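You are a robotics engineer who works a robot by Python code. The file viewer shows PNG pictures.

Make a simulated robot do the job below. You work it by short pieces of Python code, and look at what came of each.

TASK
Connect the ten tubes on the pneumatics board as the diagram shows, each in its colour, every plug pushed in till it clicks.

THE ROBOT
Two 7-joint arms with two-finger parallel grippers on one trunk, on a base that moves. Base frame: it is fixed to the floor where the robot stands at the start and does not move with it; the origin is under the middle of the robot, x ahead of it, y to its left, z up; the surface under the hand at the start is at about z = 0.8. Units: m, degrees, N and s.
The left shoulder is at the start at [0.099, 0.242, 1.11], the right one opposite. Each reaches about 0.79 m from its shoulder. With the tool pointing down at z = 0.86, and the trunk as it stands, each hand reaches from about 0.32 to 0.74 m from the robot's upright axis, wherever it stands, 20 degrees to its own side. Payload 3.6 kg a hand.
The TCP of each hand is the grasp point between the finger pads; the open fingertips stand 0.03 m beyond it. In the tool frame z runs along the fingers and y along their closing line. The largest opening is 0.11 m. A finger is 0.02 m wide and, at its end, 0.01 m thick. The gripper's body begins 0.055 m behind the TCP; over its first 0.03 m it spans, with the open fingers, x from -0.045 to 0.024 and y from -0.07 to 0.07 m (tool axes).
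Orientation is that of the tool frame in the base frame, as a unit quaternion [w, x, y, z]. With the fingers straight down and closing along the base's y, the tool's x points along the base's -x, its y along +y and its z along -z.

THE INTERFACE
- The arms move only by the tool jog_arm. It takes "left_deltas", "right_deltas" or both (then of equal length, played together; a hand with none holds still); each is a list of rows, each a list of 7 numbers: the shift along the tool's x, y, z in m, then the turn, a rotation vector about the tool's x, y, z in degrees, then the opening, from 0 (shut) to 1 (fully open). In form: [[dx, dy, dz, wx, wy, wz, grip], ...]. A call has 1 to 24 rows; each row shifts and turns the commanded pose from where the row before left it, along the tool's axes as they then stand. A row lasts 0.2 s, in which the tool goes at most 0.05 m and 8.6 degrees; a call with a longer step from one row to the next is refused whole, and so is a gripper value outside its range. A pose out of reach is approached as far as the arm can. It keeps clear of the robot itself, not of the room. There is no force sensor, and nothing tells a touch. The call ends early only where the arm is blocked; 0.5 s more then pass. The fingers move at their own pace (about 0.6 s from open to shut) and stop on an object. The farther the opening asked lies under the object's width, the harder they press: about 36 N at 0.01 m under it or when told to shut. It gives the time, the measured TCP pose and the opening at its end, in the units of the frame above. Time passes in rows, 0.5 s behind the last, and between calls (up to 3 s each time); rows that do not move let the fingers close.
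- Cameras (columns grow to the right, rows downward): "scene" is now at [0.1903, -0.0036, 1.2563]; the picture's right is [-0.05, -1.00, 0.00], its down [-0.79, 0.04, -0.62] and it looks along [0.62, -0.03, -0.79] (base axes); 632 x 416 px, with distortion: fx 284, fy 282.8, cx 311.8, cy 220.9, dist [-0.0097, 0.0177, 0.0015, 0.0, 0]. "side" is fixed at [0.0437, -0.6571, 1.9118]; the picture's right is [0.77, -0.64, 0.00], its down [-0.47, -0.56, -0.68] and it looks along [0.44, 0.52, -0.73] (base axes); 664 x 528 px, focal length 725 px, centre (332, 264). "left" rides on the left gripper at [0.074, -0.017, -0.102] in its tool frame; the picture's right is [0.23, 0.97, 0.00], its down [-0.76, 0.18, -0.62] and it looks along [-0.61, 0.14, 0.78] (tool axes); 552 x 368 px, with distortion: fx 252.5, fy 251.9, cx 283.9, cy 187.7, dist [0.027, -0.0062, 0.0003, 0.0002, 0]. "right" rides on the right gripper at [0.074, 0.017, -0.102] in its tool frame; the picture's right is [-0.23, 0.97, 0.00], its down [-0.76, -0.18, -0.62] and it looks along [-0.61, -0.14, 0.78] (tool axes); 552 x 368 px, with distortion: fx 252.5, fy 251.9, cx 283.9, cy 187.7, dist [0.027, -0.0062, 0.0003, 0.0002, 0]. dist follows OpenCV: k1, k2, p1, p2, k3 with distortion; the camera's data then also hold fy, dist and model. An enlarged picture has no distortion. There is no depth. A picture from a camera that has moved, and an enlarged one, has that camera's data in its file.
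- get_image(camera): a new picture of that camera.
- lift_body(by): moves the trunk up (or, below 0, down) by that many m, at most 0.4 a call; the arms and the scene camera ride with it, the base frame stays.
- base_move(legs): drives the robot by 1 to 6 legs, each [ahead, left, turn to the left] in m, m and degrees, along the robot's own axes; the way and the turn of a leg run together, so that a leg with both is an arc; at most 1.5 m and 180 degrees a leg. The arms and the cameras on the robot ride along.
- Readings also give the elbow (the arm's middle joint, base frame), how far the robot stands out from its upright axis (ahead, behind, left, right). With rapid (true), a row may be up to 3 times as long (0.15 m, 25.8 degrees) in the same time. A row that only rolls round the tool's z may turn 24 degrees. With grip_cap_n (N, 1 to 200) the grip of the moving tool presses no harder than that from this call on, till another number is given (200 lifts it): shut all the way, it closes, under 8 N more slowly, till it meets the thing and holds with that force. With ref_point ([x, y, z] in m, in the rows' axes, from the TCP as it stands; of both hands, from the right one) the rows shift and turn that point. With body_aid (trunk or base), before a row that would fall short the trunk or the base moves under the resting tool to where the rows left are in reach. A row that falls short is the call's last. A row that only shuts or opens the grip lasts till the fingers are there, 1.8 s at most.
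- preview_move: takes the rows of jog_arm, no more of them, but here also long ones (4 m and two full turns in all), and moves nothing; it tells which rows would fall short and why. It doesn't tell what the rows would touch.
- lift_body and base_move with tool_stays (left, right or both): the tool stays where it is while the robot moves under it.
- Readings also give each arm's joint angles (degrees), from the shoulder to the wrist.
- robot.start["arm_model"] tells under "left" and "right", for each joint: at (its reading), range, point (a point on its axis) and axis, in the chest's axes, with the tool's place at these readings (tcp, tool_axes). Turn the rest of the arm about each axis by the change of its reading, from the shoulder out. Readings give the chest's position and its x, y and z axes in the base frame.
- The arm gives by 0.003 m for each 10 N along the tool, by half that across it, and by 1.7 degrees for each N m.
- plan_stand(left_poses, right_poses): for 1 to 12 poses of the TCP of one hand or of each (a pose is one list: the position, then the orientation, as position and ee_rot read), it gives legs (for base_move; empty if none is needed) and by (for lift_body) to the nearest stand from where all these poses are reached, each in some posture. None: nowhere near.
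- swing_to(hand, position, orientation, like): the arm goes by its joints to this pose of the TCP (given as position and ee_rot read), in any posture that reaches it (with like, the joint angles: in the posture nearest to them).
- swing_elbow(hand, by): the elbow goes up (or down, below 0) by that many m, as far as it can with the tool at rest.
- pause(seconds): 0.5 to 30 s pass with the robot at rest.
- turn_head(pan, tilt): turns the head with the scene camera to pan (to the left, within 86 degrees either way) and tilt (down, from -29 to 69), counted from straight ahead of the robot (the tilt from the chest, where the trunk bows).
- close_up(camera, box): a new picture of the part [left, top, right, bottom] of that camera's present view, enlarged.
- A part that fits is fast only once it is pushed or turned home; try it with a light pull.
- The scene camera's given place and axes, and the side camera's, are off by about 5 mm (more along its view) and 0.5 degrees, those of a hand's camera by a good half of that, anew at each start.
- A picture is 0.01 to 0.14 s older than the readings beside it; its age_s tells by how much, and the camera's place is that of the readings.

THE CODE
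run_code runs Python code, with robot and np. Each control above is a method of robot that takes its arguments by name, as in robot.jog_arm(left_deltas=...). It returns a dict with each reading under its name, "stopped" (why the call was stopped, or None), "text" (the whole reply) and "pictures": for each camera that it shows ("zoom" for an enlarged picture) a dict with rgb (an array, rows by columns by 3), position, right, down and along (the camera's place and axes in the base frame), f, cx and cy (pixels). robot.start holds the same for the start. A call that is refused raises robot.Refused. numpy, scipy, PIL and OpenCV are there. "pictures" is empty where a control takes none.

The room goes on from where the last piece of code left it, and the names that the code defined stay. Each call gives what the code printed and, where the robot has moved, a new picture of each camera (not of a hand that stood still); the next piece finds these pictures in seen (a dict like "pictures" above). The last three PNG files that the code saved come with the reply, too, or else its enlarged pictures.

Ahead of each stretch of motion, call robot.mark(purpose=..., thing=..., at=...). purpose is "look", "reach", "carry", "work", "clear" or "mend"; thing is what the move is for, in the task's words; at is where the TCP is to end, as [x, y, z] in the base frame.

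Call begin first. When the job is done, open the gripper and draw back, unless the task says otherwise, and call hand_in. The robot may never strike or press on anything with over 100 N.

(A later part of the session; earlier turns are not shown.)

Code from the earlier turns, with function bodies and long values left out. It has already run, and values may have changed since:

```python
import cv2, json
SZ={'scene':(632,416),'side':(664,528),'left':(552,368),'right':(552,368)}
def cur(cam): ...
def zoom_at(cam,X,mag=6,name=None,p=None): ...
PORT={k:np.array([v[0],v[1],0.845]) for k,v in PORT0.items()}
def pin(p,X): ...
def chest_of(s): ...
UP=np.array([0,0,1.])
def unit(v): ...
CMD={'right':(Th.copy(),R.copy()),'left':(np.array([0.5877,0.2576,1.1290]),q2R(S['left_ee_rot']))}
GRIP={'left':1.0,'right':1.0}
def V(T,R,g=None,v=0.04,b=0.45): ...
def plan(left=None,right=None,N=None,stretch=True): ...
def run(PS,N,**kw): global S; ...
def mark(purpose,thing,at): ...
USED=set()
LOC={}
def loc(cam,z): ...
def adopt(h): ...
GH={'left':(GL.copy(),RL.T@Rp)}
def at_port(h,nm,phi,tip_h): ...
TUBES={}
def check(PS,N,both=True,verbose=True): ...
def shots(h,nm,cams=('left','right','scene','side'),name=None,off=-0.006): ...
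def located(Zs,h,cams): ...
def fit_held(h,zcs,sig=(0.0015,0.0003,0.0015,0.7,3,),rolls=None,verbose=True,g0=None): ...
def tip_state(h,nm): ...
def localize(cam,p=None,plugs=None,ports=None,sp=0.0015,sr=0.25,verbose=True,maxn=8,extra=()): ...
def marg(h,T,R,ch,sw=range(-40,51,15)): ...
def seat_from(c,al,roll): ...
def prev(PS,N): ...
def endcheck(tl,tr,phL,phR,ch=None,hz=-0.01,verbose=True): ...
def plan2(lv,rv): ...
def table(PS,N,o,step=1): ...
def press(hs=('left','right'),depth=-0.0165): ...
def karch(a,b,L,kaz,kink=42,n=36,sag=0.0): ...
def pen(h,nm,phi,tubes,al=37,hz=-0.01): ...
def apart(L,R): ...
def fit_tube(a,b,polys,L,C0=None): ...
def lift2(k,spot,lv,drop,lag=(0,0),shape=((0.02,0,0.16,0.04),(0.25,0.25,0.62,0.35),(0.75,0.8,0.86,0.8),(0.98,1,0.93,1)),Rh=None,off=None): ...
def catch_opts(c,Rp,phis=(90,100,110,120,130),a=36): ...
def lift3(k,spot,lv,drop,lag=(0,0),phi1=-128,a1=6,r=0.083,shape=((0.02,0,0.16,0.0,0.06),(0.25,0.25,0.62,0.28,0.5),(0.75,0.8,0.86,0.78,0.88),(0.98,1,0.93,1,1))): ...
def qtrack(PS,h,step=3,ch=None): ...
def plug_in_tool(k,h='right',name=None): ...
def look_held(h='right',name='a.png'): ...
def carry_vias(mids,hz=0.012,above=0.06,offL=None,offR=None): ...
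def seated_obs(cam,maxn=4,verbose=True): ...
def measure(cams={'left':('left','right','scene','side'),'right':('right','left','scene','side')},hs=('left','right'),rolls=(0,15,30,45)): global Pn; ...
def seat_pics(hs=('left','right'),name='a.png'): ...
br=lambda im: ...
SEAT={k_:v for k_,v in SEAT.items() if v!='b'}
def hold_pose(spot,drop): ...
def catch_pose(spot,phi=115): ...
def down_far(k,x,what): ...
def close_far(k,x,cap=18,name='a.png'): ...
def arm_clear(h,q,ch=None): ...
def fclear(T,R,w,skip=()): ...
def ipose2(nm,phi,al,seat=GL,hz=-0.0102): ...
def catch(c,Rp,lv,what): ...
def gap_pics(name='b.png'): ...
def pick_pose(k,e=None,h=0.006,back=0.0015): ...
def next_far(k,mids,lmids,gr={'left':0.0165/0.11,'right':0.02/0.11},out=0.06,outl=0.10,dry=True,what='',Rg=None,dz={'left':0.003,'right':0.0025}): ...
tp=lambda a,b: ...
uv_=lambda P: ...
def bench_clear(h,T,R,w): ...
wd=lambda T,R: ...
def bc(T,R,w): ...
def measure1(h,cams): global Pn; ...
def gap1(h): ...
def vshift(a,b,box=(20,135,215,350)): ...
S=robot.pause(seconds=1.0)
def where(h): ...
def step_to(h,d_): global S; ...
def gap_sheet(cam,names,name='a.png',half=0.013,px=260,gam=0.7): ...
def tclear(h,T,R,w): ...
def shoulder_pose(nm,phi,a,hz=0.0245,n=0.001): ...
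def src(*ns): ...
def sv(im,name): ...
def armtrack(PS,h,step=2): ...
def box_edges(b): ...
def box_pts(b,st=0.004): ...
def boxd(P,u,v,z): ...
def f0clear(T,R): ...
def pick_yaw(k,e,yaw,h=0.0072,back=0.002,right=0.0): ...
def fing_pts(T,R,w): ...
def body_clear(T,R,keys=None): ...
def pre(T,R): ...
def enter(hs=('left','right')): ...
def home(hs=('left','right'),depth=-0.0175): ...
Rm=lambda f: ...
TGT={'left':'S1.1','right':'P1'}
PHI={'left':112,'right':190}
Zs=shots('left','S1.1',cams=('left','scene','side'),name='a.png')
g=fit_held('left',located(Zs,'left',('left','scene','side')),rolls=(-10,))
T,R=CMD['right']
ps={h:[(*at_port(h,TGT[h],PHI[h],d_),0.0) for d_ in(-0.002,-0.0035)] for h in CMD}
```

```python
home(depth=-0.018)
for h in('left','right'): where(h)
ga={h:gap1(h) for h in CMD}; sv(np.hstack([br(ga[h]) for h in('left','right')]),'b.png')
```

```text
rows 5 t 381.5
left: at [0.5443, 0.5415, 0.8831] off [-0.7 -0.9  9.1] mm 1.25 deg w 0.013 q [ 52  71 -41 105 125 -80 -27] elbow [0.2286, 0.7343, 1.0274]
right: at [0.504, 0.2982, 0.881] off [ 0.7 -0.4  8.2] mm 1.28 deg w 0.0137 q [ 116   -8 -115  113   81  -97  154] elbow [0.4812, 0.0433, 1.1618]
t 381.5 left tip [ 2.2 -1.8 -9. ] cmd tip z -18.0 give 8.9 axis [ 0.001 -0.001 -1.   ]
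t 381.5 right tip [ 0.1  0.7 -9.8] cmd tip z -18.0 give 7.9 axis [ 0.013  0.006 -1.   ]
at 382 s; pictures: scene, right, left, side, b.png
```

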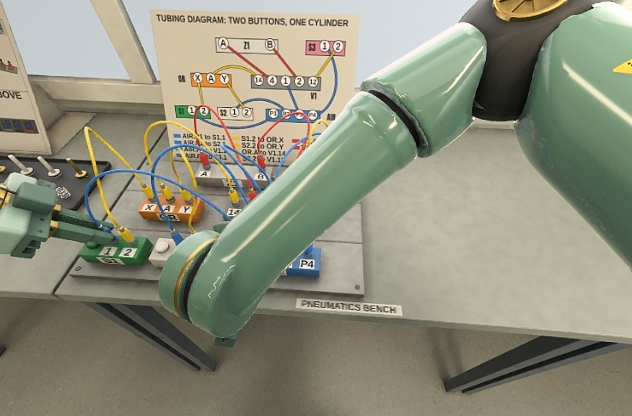

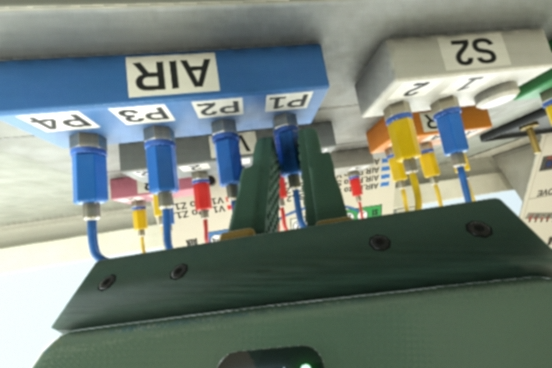

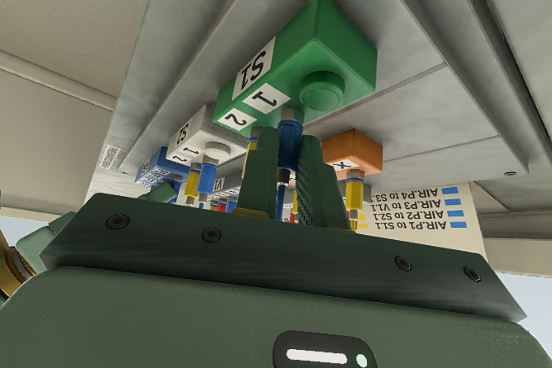

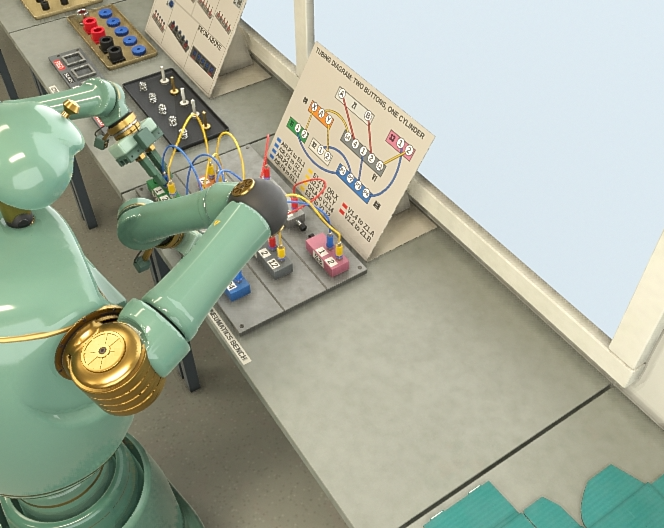

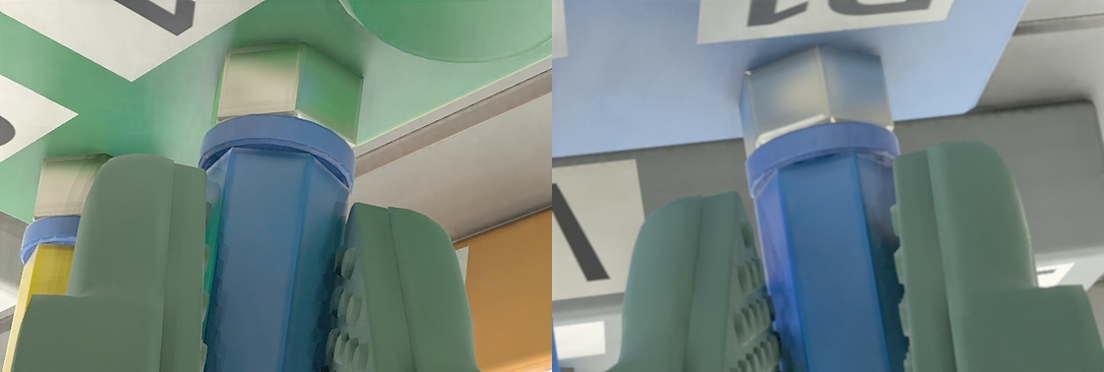

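```python
L=localize('left',maxn=2,sp=0.004,extra=seated_obs('left')); Csave=CMD['left']; adopt('left'); Pn={c_:cur(c_) for c_ in SZ}
Zs=shots('left','S1.1',cams=('left','scene','side','right'),name='a.png',off=-0.010)
g=fit_held('left',located(Zs,'left',('left','scene','side')),rolls=(-10,))
print(tip_state('left','S1.1')); CMD['left']=Csave
z=zoom_at('scene',PORT['S1.1']+UP*0.004,6); zc=loc('scene',z); u=pin(zc,PORT['S1.1']+UP*0.004)[0]
sv(cv2.resize(br(cv2.getRectSubPix(z['rgb'],(260,200),(float(u[0]),float(u[1])))),None,fx=4,fy=4,interpolation=cv2.INTER_CUBIC),'b.png')
```

```text
OR.X [0.2 9.5] 0.83
left seen ['OR.X*'] dropped [] rms 0.04 
   true-cmd mm [ 2.1 -1.8  8.9] deg [-0.04 -0.04 -0.  ]
left seat [ 0.31  0.18 24.76] alpha 34.6 yaw 0.6 roll -13 shift s,y,n [ 0.32  0.18 -0.  ] scores [100] [103, 30, 70] view offs [ 0.    0.   -0.07  0.57  1.24 -0.3 ]
[ 2.1759 -1.7807 -9.0428]
at 382 s; pictures: a.png, b.png
```

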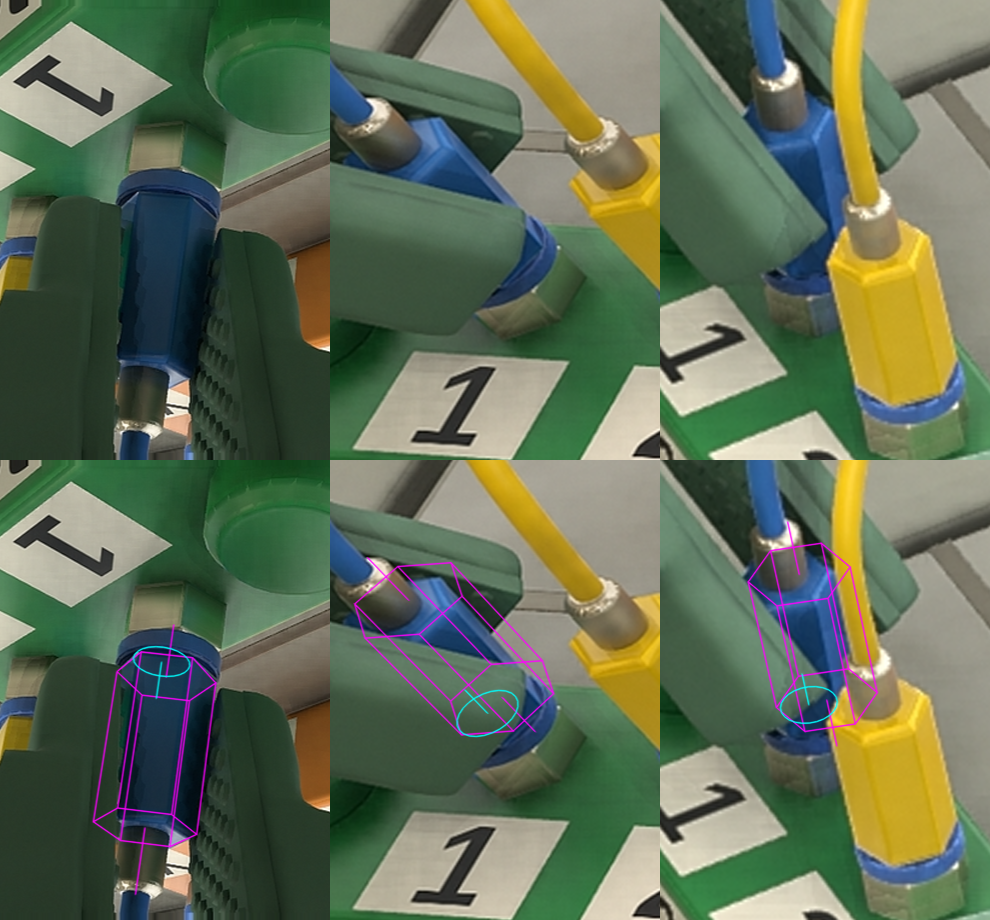

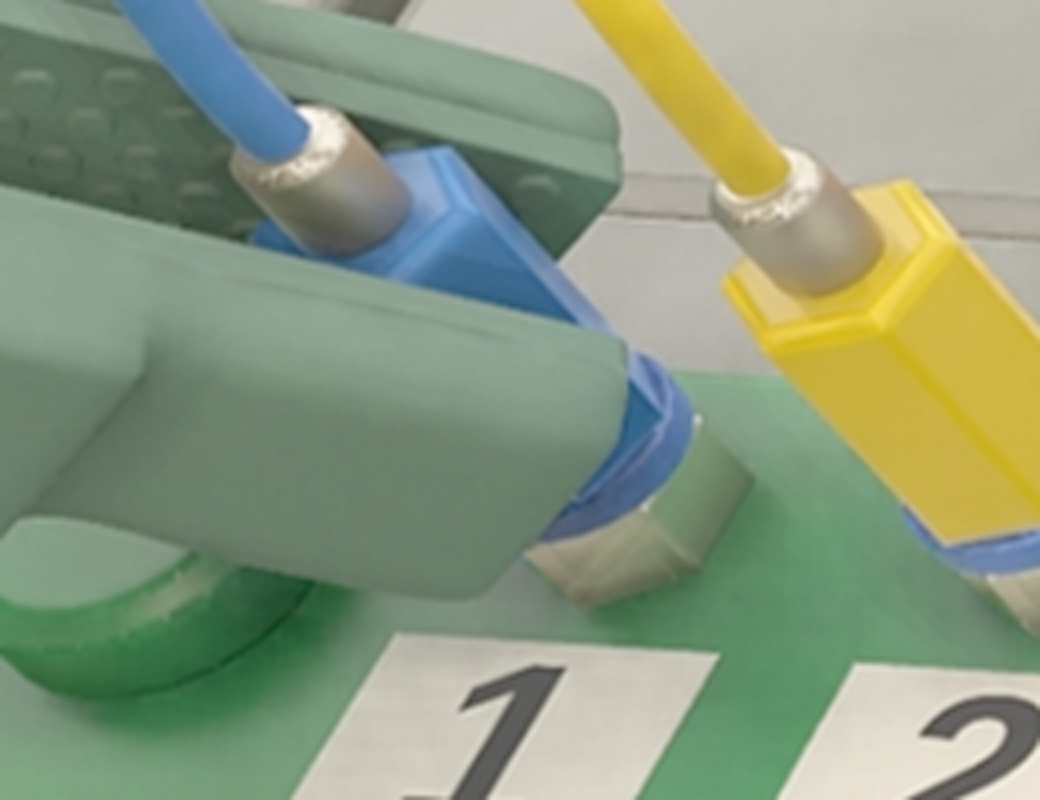

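```python
LOC['left']['d']=np.zeros(6)
T,R=CMD['left']; yv=unit(R[:,1]*[1,1,0])
run({'left':[(T-yv*0.001,R,0.0),(T-yv*0.002-UP*0.0008,R,0.0)]},2)
g2=gap1('left'); print(vshift(ga['left'],g2))
crop=lambda im:cv2.resize(br(im)[30:230,170:390],None,fx=3,fy=3,interpolation=cv2.INTER_CUBIC)
sv(np.hstack([crop(ga['left']),crop(g2)]),'a.png')
```

```text
rows 2 t 382.2
left: at [0.5439, 0.5415, 0.8831] off [ 0.7 -0.2  9.9] mm 1.43 deg w 0.013 q [ 51  72 -40 106 125 -79 -27] elbow [0.2258, 0.7342, 1.0262]
(-0.1, 0)
at 382 s; pictures: scene, side, a.png
```

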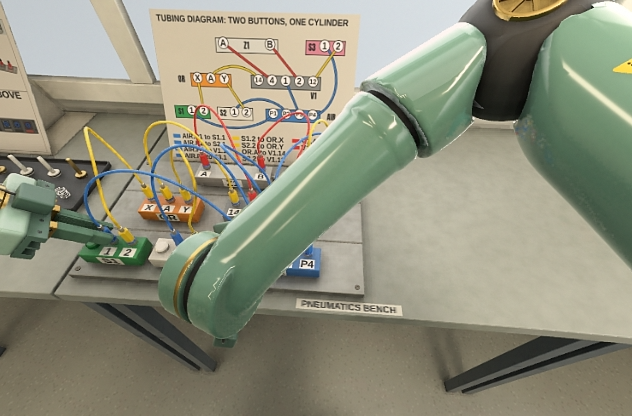

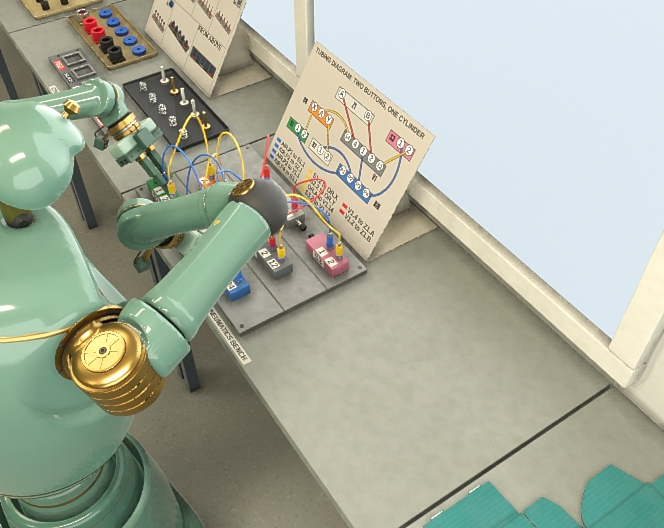

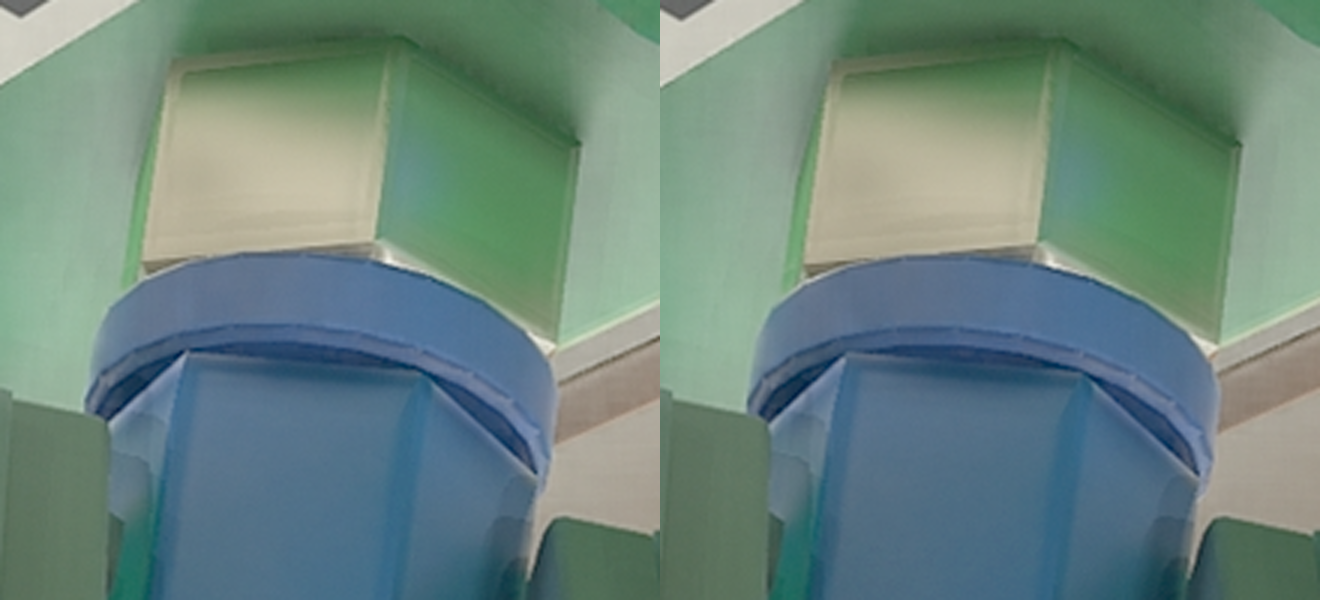

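```python
for h in CMD:
    L=localize(h,maxn=2,sp=0.004,extra=seated_obs(h,verbose=False),verbose=False)
Csave=dict(CMD); Lsave={h:LOC[h] for h in CMD}
for h in CMD: adopt(h)
order=['P4','P3','P2','P1','S2.2','S2.1','S1.2','S1.1','V1.12','V1.2','V1.1','V1.4','V1.14','OR.Y','OR.A','OR.X','S3.2','S3.1','Z1.B','Z1.A']
print(sorted(USED)==sorted(order))
gap_sheet('right',order,name='a.png',px=280); gap_sheet('left',order,name='b.png',px=280)
CMD.update(Csave)
```

```text
True
at 382 s; pictures: a.png, b.png
```

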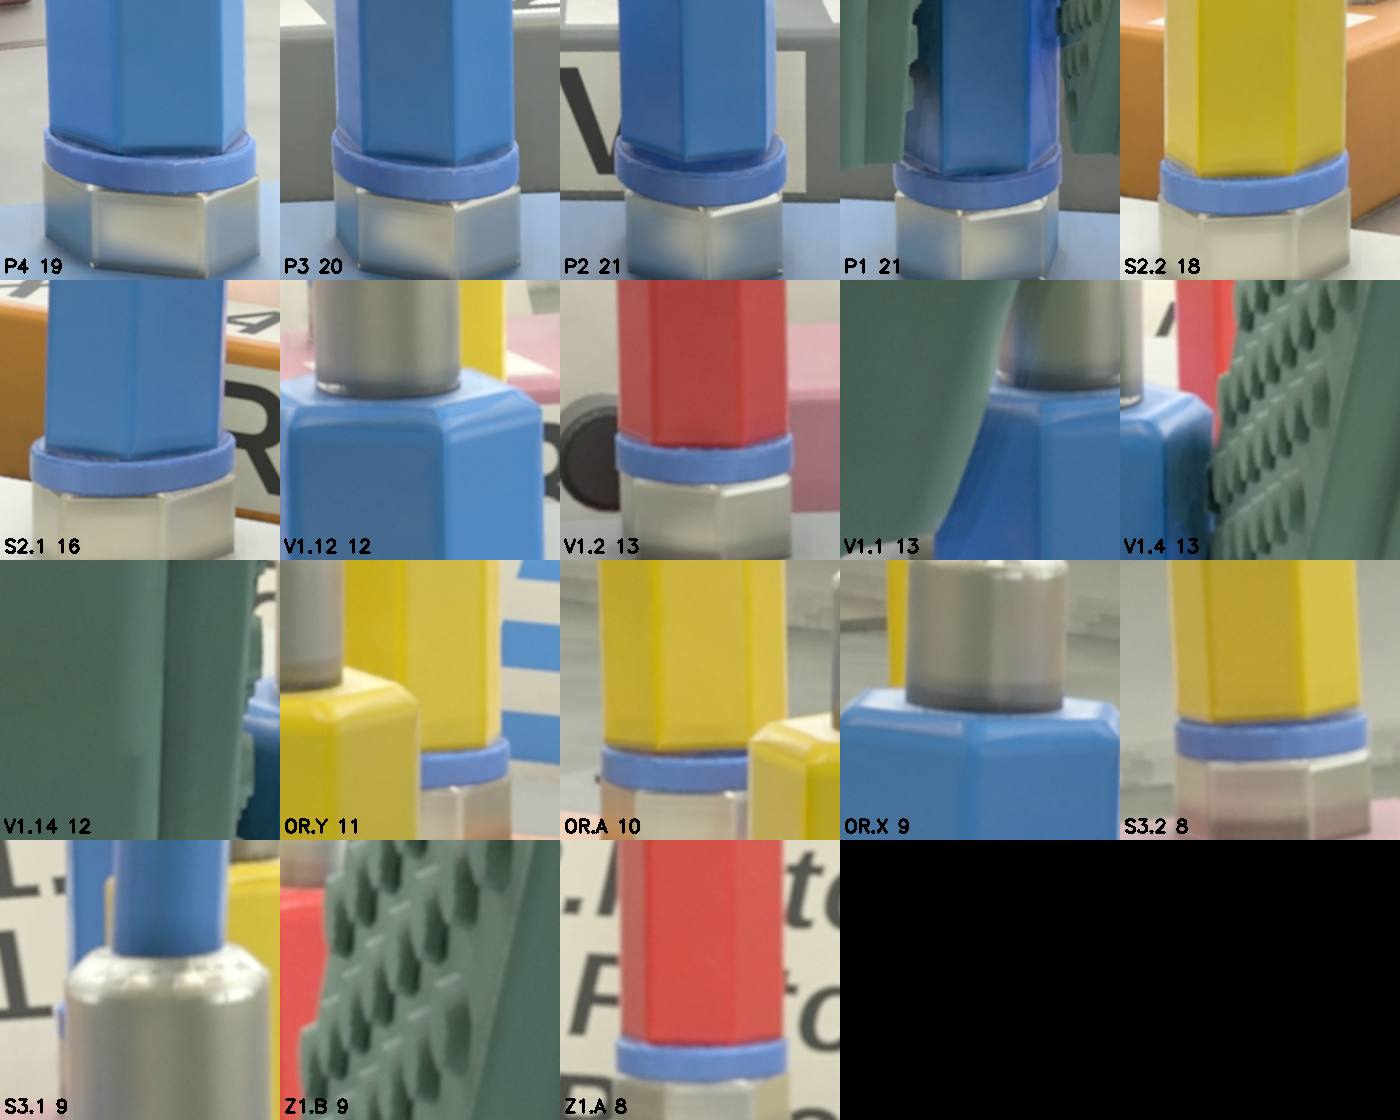

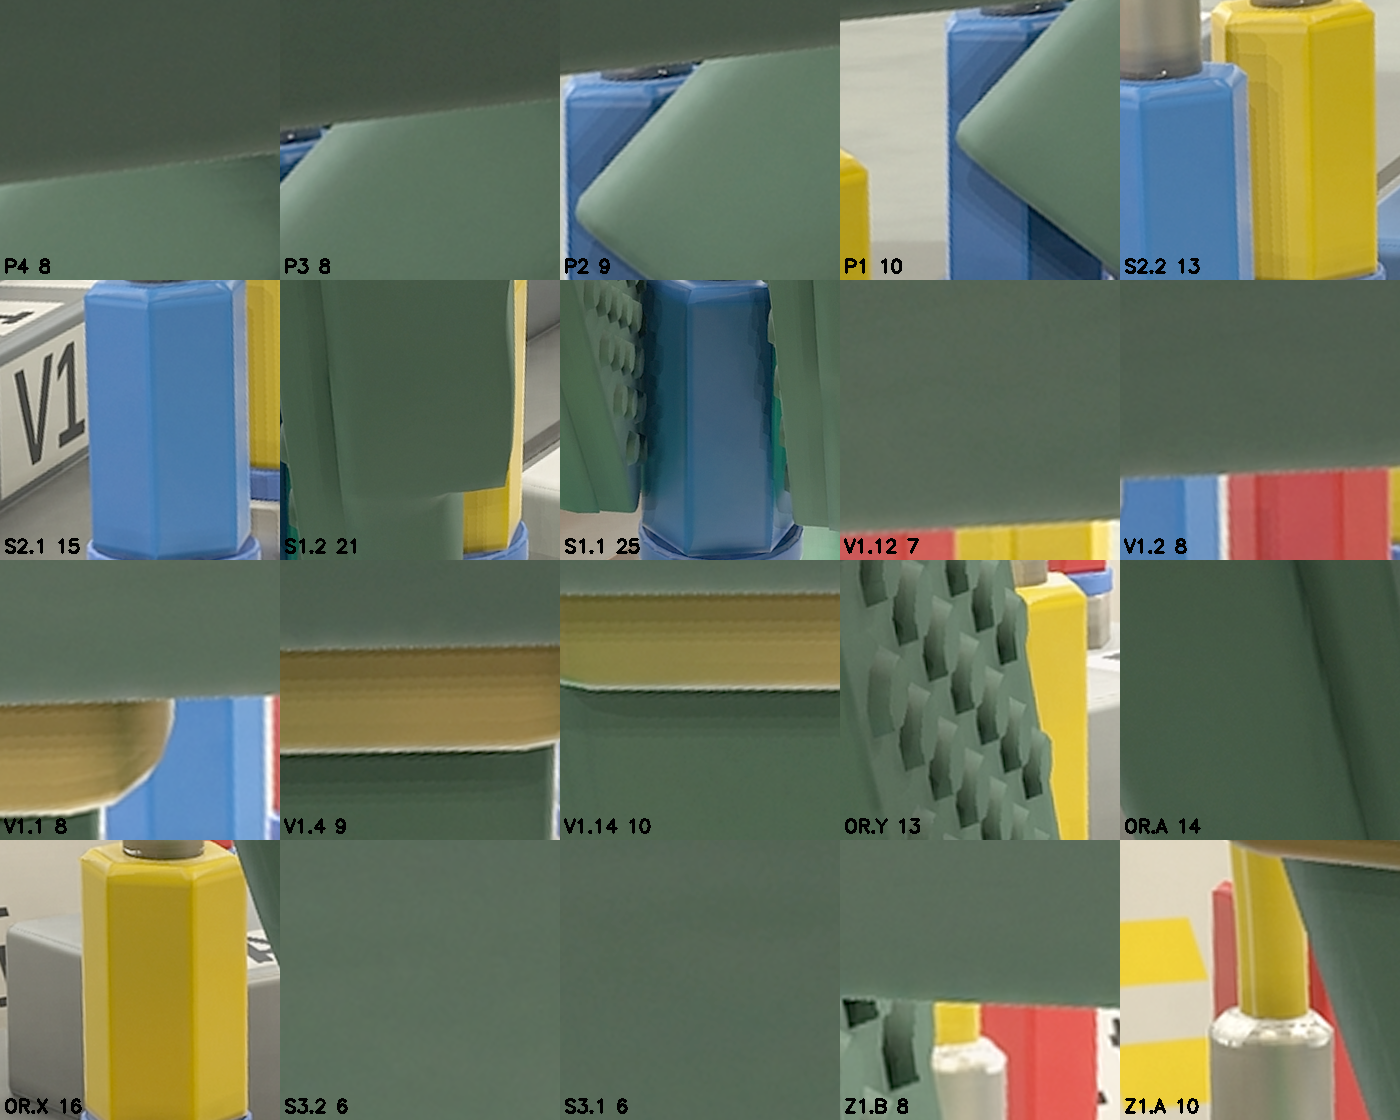

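```python
ga={h:gap1(h) for h in CMD}
mark('work','light pull on the plugs in S1.1 and P1',CMD['right'][0]+UP*0.0094)
dd={'left':UP*0.0101+yv*0.001,'right':UP*0.0094}
run({h:[(CMD[h][0]+dd[h]*f,CMD[h][1],0.0) for f in(0.4,0.75,1)] for h in CMD},3)
gb={h:gap1(h) for h in CMD}
for h in CMD: print(h,'moved in picture',vshift(ga[h],gb[h]))
where('left'); where('right')
sv(np.vstack([np.hstack([crop(g_[h]) for h in('left','right')]) for g_ in(ga,gb)]),'a.png')
```

```text
rows 3 t 383.0
right: at [0.5042, 0.2983, 0.8823] off [ 0.9 -0.3  0.1] mm 0.54 deg w 0.0137 q [ 116   -7 -114  113   82  -97  153] elbow [0.4827, 0.0421, 1.1608]
left: at [0.5445, 0.5412, 0.8834] off [ 0.4 -0.8  0.1] mm 0.50 deg w 0.013 q [ 52  71 -41 106 125 -81 -25] elbow [0.23, 0.7348, 1.024]
right moved in picture (0.16, 0)
left moved in picture (0.17, 1)
t 383.0 left tip [ 0.8 -0.9 -9.2] cmd tip z -8.7 give -0.5 axis [-0.002 -0.001 -1.   ]
t 383.0 right tip [ 0.2  0.6 -9.9] cmd tip z -8.6 give -1.3 axis [-0.002  0.005 -1.   ]
at 383 s; pictures: scene, side, a.png
```

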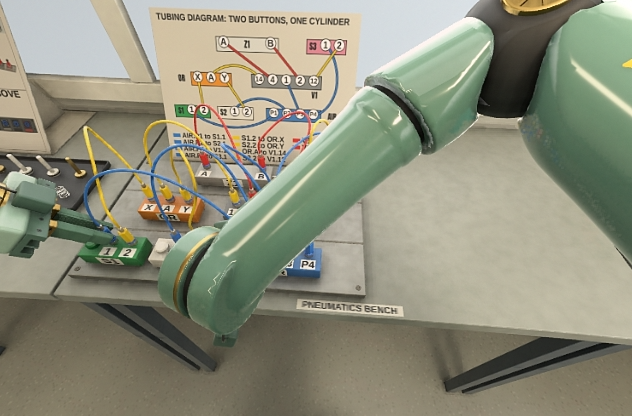

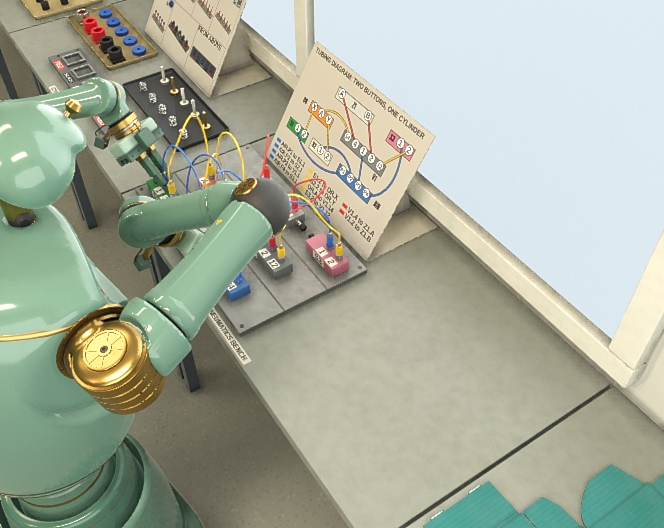

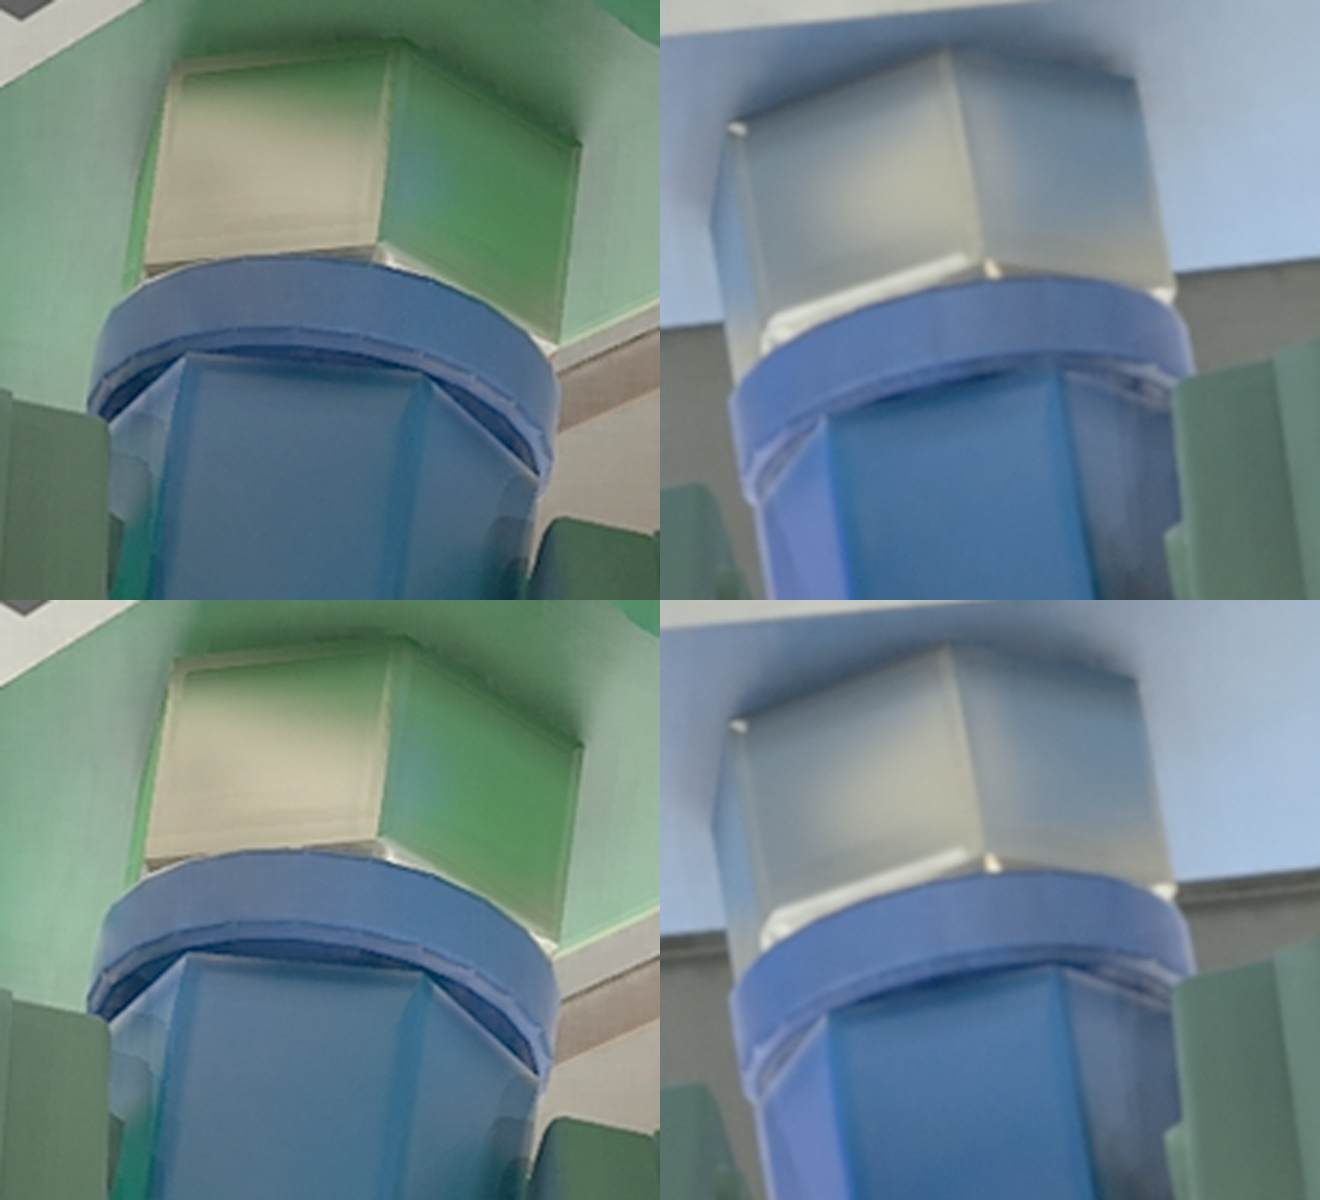

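```python
z=zoom_at('scene',np.array([0.55,0.42,0.93]),3); sv(br(z['rgb']),'a.png')
gr={'left':0.019/0.11,'right':0.0185/0.11}
G0=dict(GRIP); C0=dict(CMD); GHs=dict(GH)
for h in GRIP: GRIP[h]=gr[h]; CMD[h]=(CMD[h][0]-UP*0.0013,CMD[h][1])
rel={h:[(CMD[h][0],CMD[h][1],gr[h])]*3 for h in CMD}
Tl,Rl=CMD['left']; Tr,Rr=CMD['right']
GH['right']=seat_from([-0.0035,0,0.0285],43,0)
T2,R2=at_port('right','P2',182,-0.0093); print(marg('right',T2,R2,chest_of(S)),fclear(T2,R2,0.0195,skip=('P2',)),body_clear(T2,R2),tclear('right',T2,R2,0.0195))
lv=[V(Tl-Rl[:,2]*0.07,Rl,v=0.02)]
rv=[V(Tr-Rr[:,2]*0.048,Rr,v=0.018,b=0.4),V(T2-R2[:,2]*0.048,R2,g=0.0195/0.11,v=0.02,b=0.4),V(T2-R2[:,2]*0.028,R2,v=0.012)]
PS,N=plan(lv,rv,stretch=('right',)); GRIP.update(G0); CMD.update(C0); GH2=GH['right']; GH.update(GHs)
PS={h:rel[h]+PS[h] for h in PS}; N+=3
o=check(PS,N); prev(PS,N); armtrack(PS,'right')
for i in range(N):
    T,R,g_=PS['right'][i][:3]; print(i,np.round(T,3),round(g_*110,1),fclear(T,R,g_*0.11),body_clear(T,R),tclear('right',T,R,g_*0.11))
```

```text
8 [np.float64(6.1), np.float64(7.2), np.float64(9.5)] {'B3': 26, 'plugs': 58} {'B4': 27, 'B3': 18, 'B2': 21}
hands apart min 157 | ferrules apart max 305 end 305 | left: over things 3 diagram 249 tubes 19 | right: over things 3 diagram 265 tubes 7
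rows 10 every row is in reach
right [(1, 19, 0, 'B3', 96), (3, 21, 0, 'B3', 100), (5, 13, 0, 'B3', 124), (7, 0, 0, 'B3', 143), (9, 1, 0, 'B3', 131)] [ 113   -4 -109  120   94 -118  169] [0.49 0.03 1.15]
0 [0.503 0.299 0.881] 18.5 [np.float64(1.8), np.float64(5.4), np.float64(8.0)] {'B4': 36, 'B3': 28, 'B2': 38, 'plugs': 51} {'B3': 16, 'B2': 17}
1 [0.503 0.299 0.881] 18.5 [np.float64(1.8), np.float64(5.4), np.float64(8.0)] {'B4': 36, 'B3': 28, 'B2': 38, 'plugs': 51} {'B3': 16, 'B2': 17}
2 [0.503 0.299 0.881] 18.5 [np.float64(1.8), np.float64(5.4), np.float64(8.0)] {'B4': 36, 'B3': 28, 'B2': 38, 'plugs': 51} {'B3': 16, 'B2': 17}
3 [0.498 0.298 0.887] 18.5 [np.float64(1.8), np.float64(5.4), np.float64(8.8)] {'B3': 34, 'plugs': 59} {'B3': 23, 'B2': 16}
4 [0.488 0.296 0.899] 18.5 [np.float64(9.9), np.float64(9.7), np.float64(11.8)] {'plugs': 75} {'B2': 16}
5 [0.477 0.293 0.91 ] 18.5 [np.float64(21.3), np.float64(17.6), np.float64(15.8)] {'plugs': 90} {'B2': 20}
6 [0.469 0.28  0.916] 18.9 [np.float64(30.1), np.float64(25.0), np.float64(19.9)] {'plugs': 101} {'B2': 26}
7 [0.469 0.266 0.913] 19.5 [np.float64(29.4), np.float64(25.6), np.float64(23.1)] {'plugs': 101} {'B3': 24}
8 [0.477 0.265 0.905] 19.5 [np.float64(19.6), np.float64(16.6), np.float64(17.2)] {'plugs': 91} {'B4': 27, 'B3': 19, 'B2': 25}
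9 [0.48  0.265 0.902] 19.5 [np.float64(15.1), np.float64(12.5), np.float64(14.2)] {'plugs': 86} {'B4': 27, 'B3': 18, 'B2': 23}
at 383 s; pictures: scene, side, a.png
```

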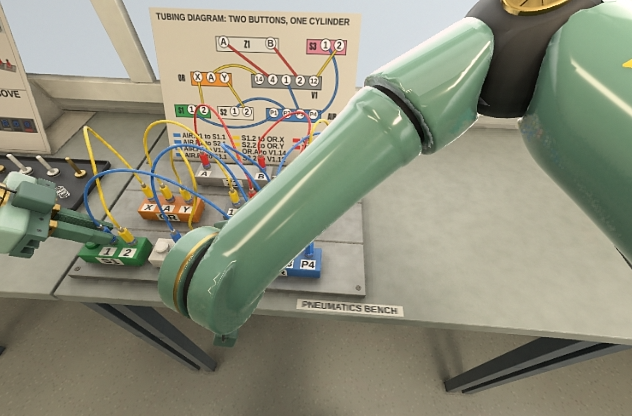

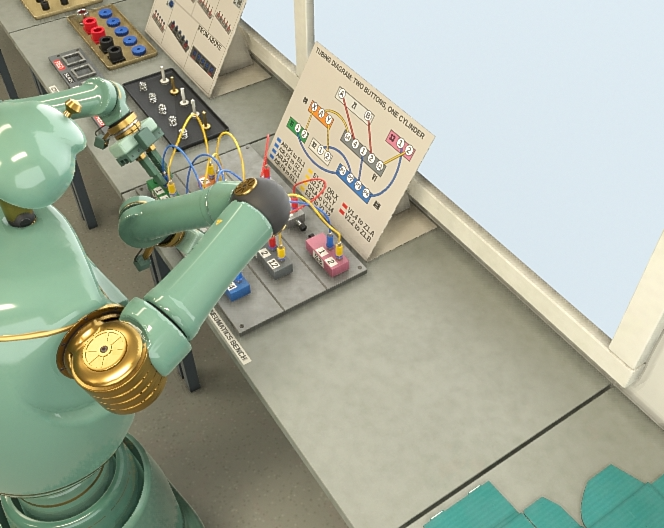

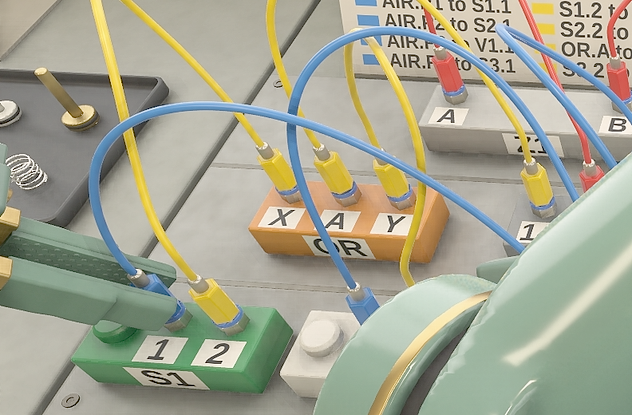

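```python
TUBES['B1']=karch('P1','S1.1',0.345,80,kink=25)
G0=dict(GRIP); C0=dict(CMD); GHs=dict(GH)
for h in GRIP: GRIP[h]=gr[h]; CMD[h]=(CMD[h][0]-UP*0.0013,CMD[h][1])
GH['right']=seat_from([-0.0035,0,0.0285],37,0)
T2,R2=at_port('right','P2',191,-0.0093); print(marg('right',T2,R2,chest_of(S)),fclear(T2,R2,0.019,skip=('P2',)),body_clear(T2,R2),tclear('right',T2,R2,0.019))
lv=[V(Tl-Rl[:,2]*0.07,Rl,v=0.02)]
rv=[V(Tr-Rr[:,2]*0.048,Rr,v=0.018,b=0.4),V(T2-R2[:,2]*0.052,R2,g=0.019/0.11,v=0.02,b=0.4),V(T2-R2[:,2]*0.03,R2,v=0.012)]
PS,N=plan(lv,rv,stretch=('right',)); GRIP.update(G0); CMD.update(C0); GH2=GH['right']; GH.update(GHs)
PS={h:rel[h]+PS[h] for h in PS}; N+=3
o=check(PS,N); prev(PS,N); armtrack(PS,'right')
for i in range(2,N):
    T,R,g_=PS['right'][i][:3]; print(i,np.round(T,3),round(g_*110,1),fclear(T,R,g_*0.11),body_clear(T,R),tclear('right',T,R,g_*0.11))
```

```text
24 [np.float64(3.5), np.float64(5.5), np.float64(7.1)] {'B3': 14, 'plugs': 51} {'B4': 20, 'B3': 12, 'B2': 19, 'B1': 27}
hands apart min 157 | ferrules apart max 307 end 306 | left: over things 3 diagram 249 tubes 4 | right: over things 3 diagram 265 tubes 6
rows 10 every row is in reach
right [(1, 19, 0, 'B3', 96), (3, 20, 0, 'B3', 100), (5, 13, 0, 'B3', 128), (7, 14, 0, 'B3', 141), (9, 18, 0, 'B3', 127)] [ 108    4 -102  123   90 -113  151] [ 0.5  -0.02  1.12]
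2 [0.503 0.299 0.881] 18.5 [np.float64(1.8), np.float64(5.4), np.float64(8.0)] {'B4': 36, 'B3': 28, 'B2': 38, 'B1': 35, 'plugs': 51} {'B3': 16, 'B2': 17, 'B1': 23}
3 [0.498 0.298 0.887] 18.5 [np.float64(1.8), np.float64(5.4), np.float64(8.9)] {'B3': 34, 'plugs': 59} {'B3': 23, 'B2': 16, 'B1': 22}
4 [0.486 0.296 0.9  ] 18.5 [np.float64(11.2), np.float64(10.9), np.float64(12.9)] {'plugs': 77} {'B2': 16, 'B1': 22}
5 [0.476 0.291 0.913] 18.5 [np.float64(23.8), np.float64(19.5), np.float64(16.1)] {'plugs': 92} {'B2': 21, 'B1': 27}
6 [0.471 0.275 0.921] 18.8 [np.float64(31.6), np.float64(26.1), np.float64(18.5)] {'plugs': 99} {'B2': 25}
7 [0.473 0.259 0.921] 19.0 [np.float64(29.3), np.float64(24.6), np.float64(17.7)] {'plugs': 98} {'B4': 22, 'B3': 18}
8 [0.481 0.259 0.912] 19.0 [np.float64(18.4), np.float64(15.0), np.float64(13.5)] {'plugs': 86} {'B4': 19, 'B3': 12, 'B2': 23}
9 [0.484 0.259 0.907] 19.0 [np.float64(13.7), np.float64(11.9), np.float64(12.9)] {'B3': 36, 'plugs': 81} {'B4': 20, 'B3': 11, 'B2': 21}
at 383 s; pictures: scene, side
```

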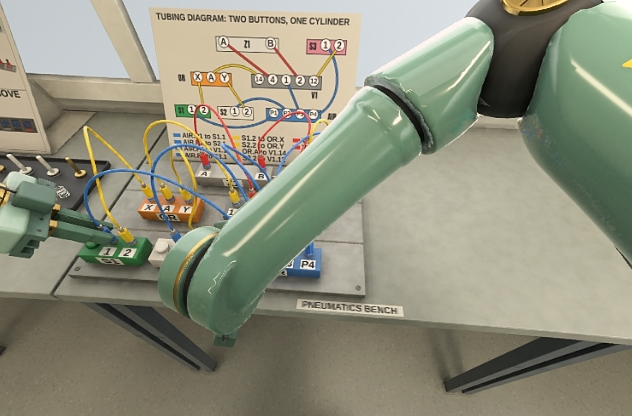

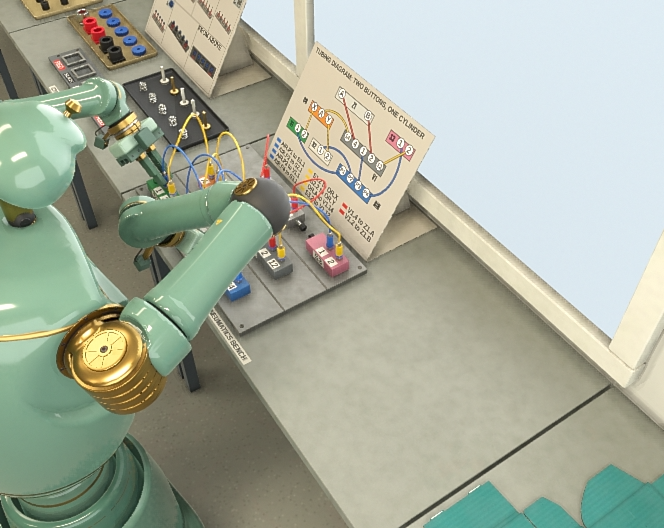

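```python
mark('clear','let go of the blue plugs in S1.1 and P1',PS['right'][5][0]); run({h:PS[h][:6] for h in PS},6)
def seen_sheet(h,name):
    Cs=CMD[h]; localize(h,maxn=2,sp=0.003,extra=seated_obs(h,verbose=False),verbose=False); adopt(h); gap_sheet(h,order,name=name,px=280); CMD[h]=Cs
seen_sheet('right','a.png'); seen_sheet('left','b.png')
```

```text
rows 6 t 384.7
left: at [0.5328, 0.5648, 0.9196] off [-1.8 -0.8  2.1] mm 0.42 deg w 0.0189 q [ 54  76 -39 106 132 -84 -26] elbow [0.2139, 0.742, 1.0537]
right: at [0.475, 0.2881, 0.9142] off [-0.5 -2.6  1.2] mm 0.44 deg w 0.0183 q [ 122   -7 -111  119   90 -100  158] elbow [0.4738, 0.0465, 1.1968]
at 385 s; pictures: scene, right, left, side, a.png, b.png
```

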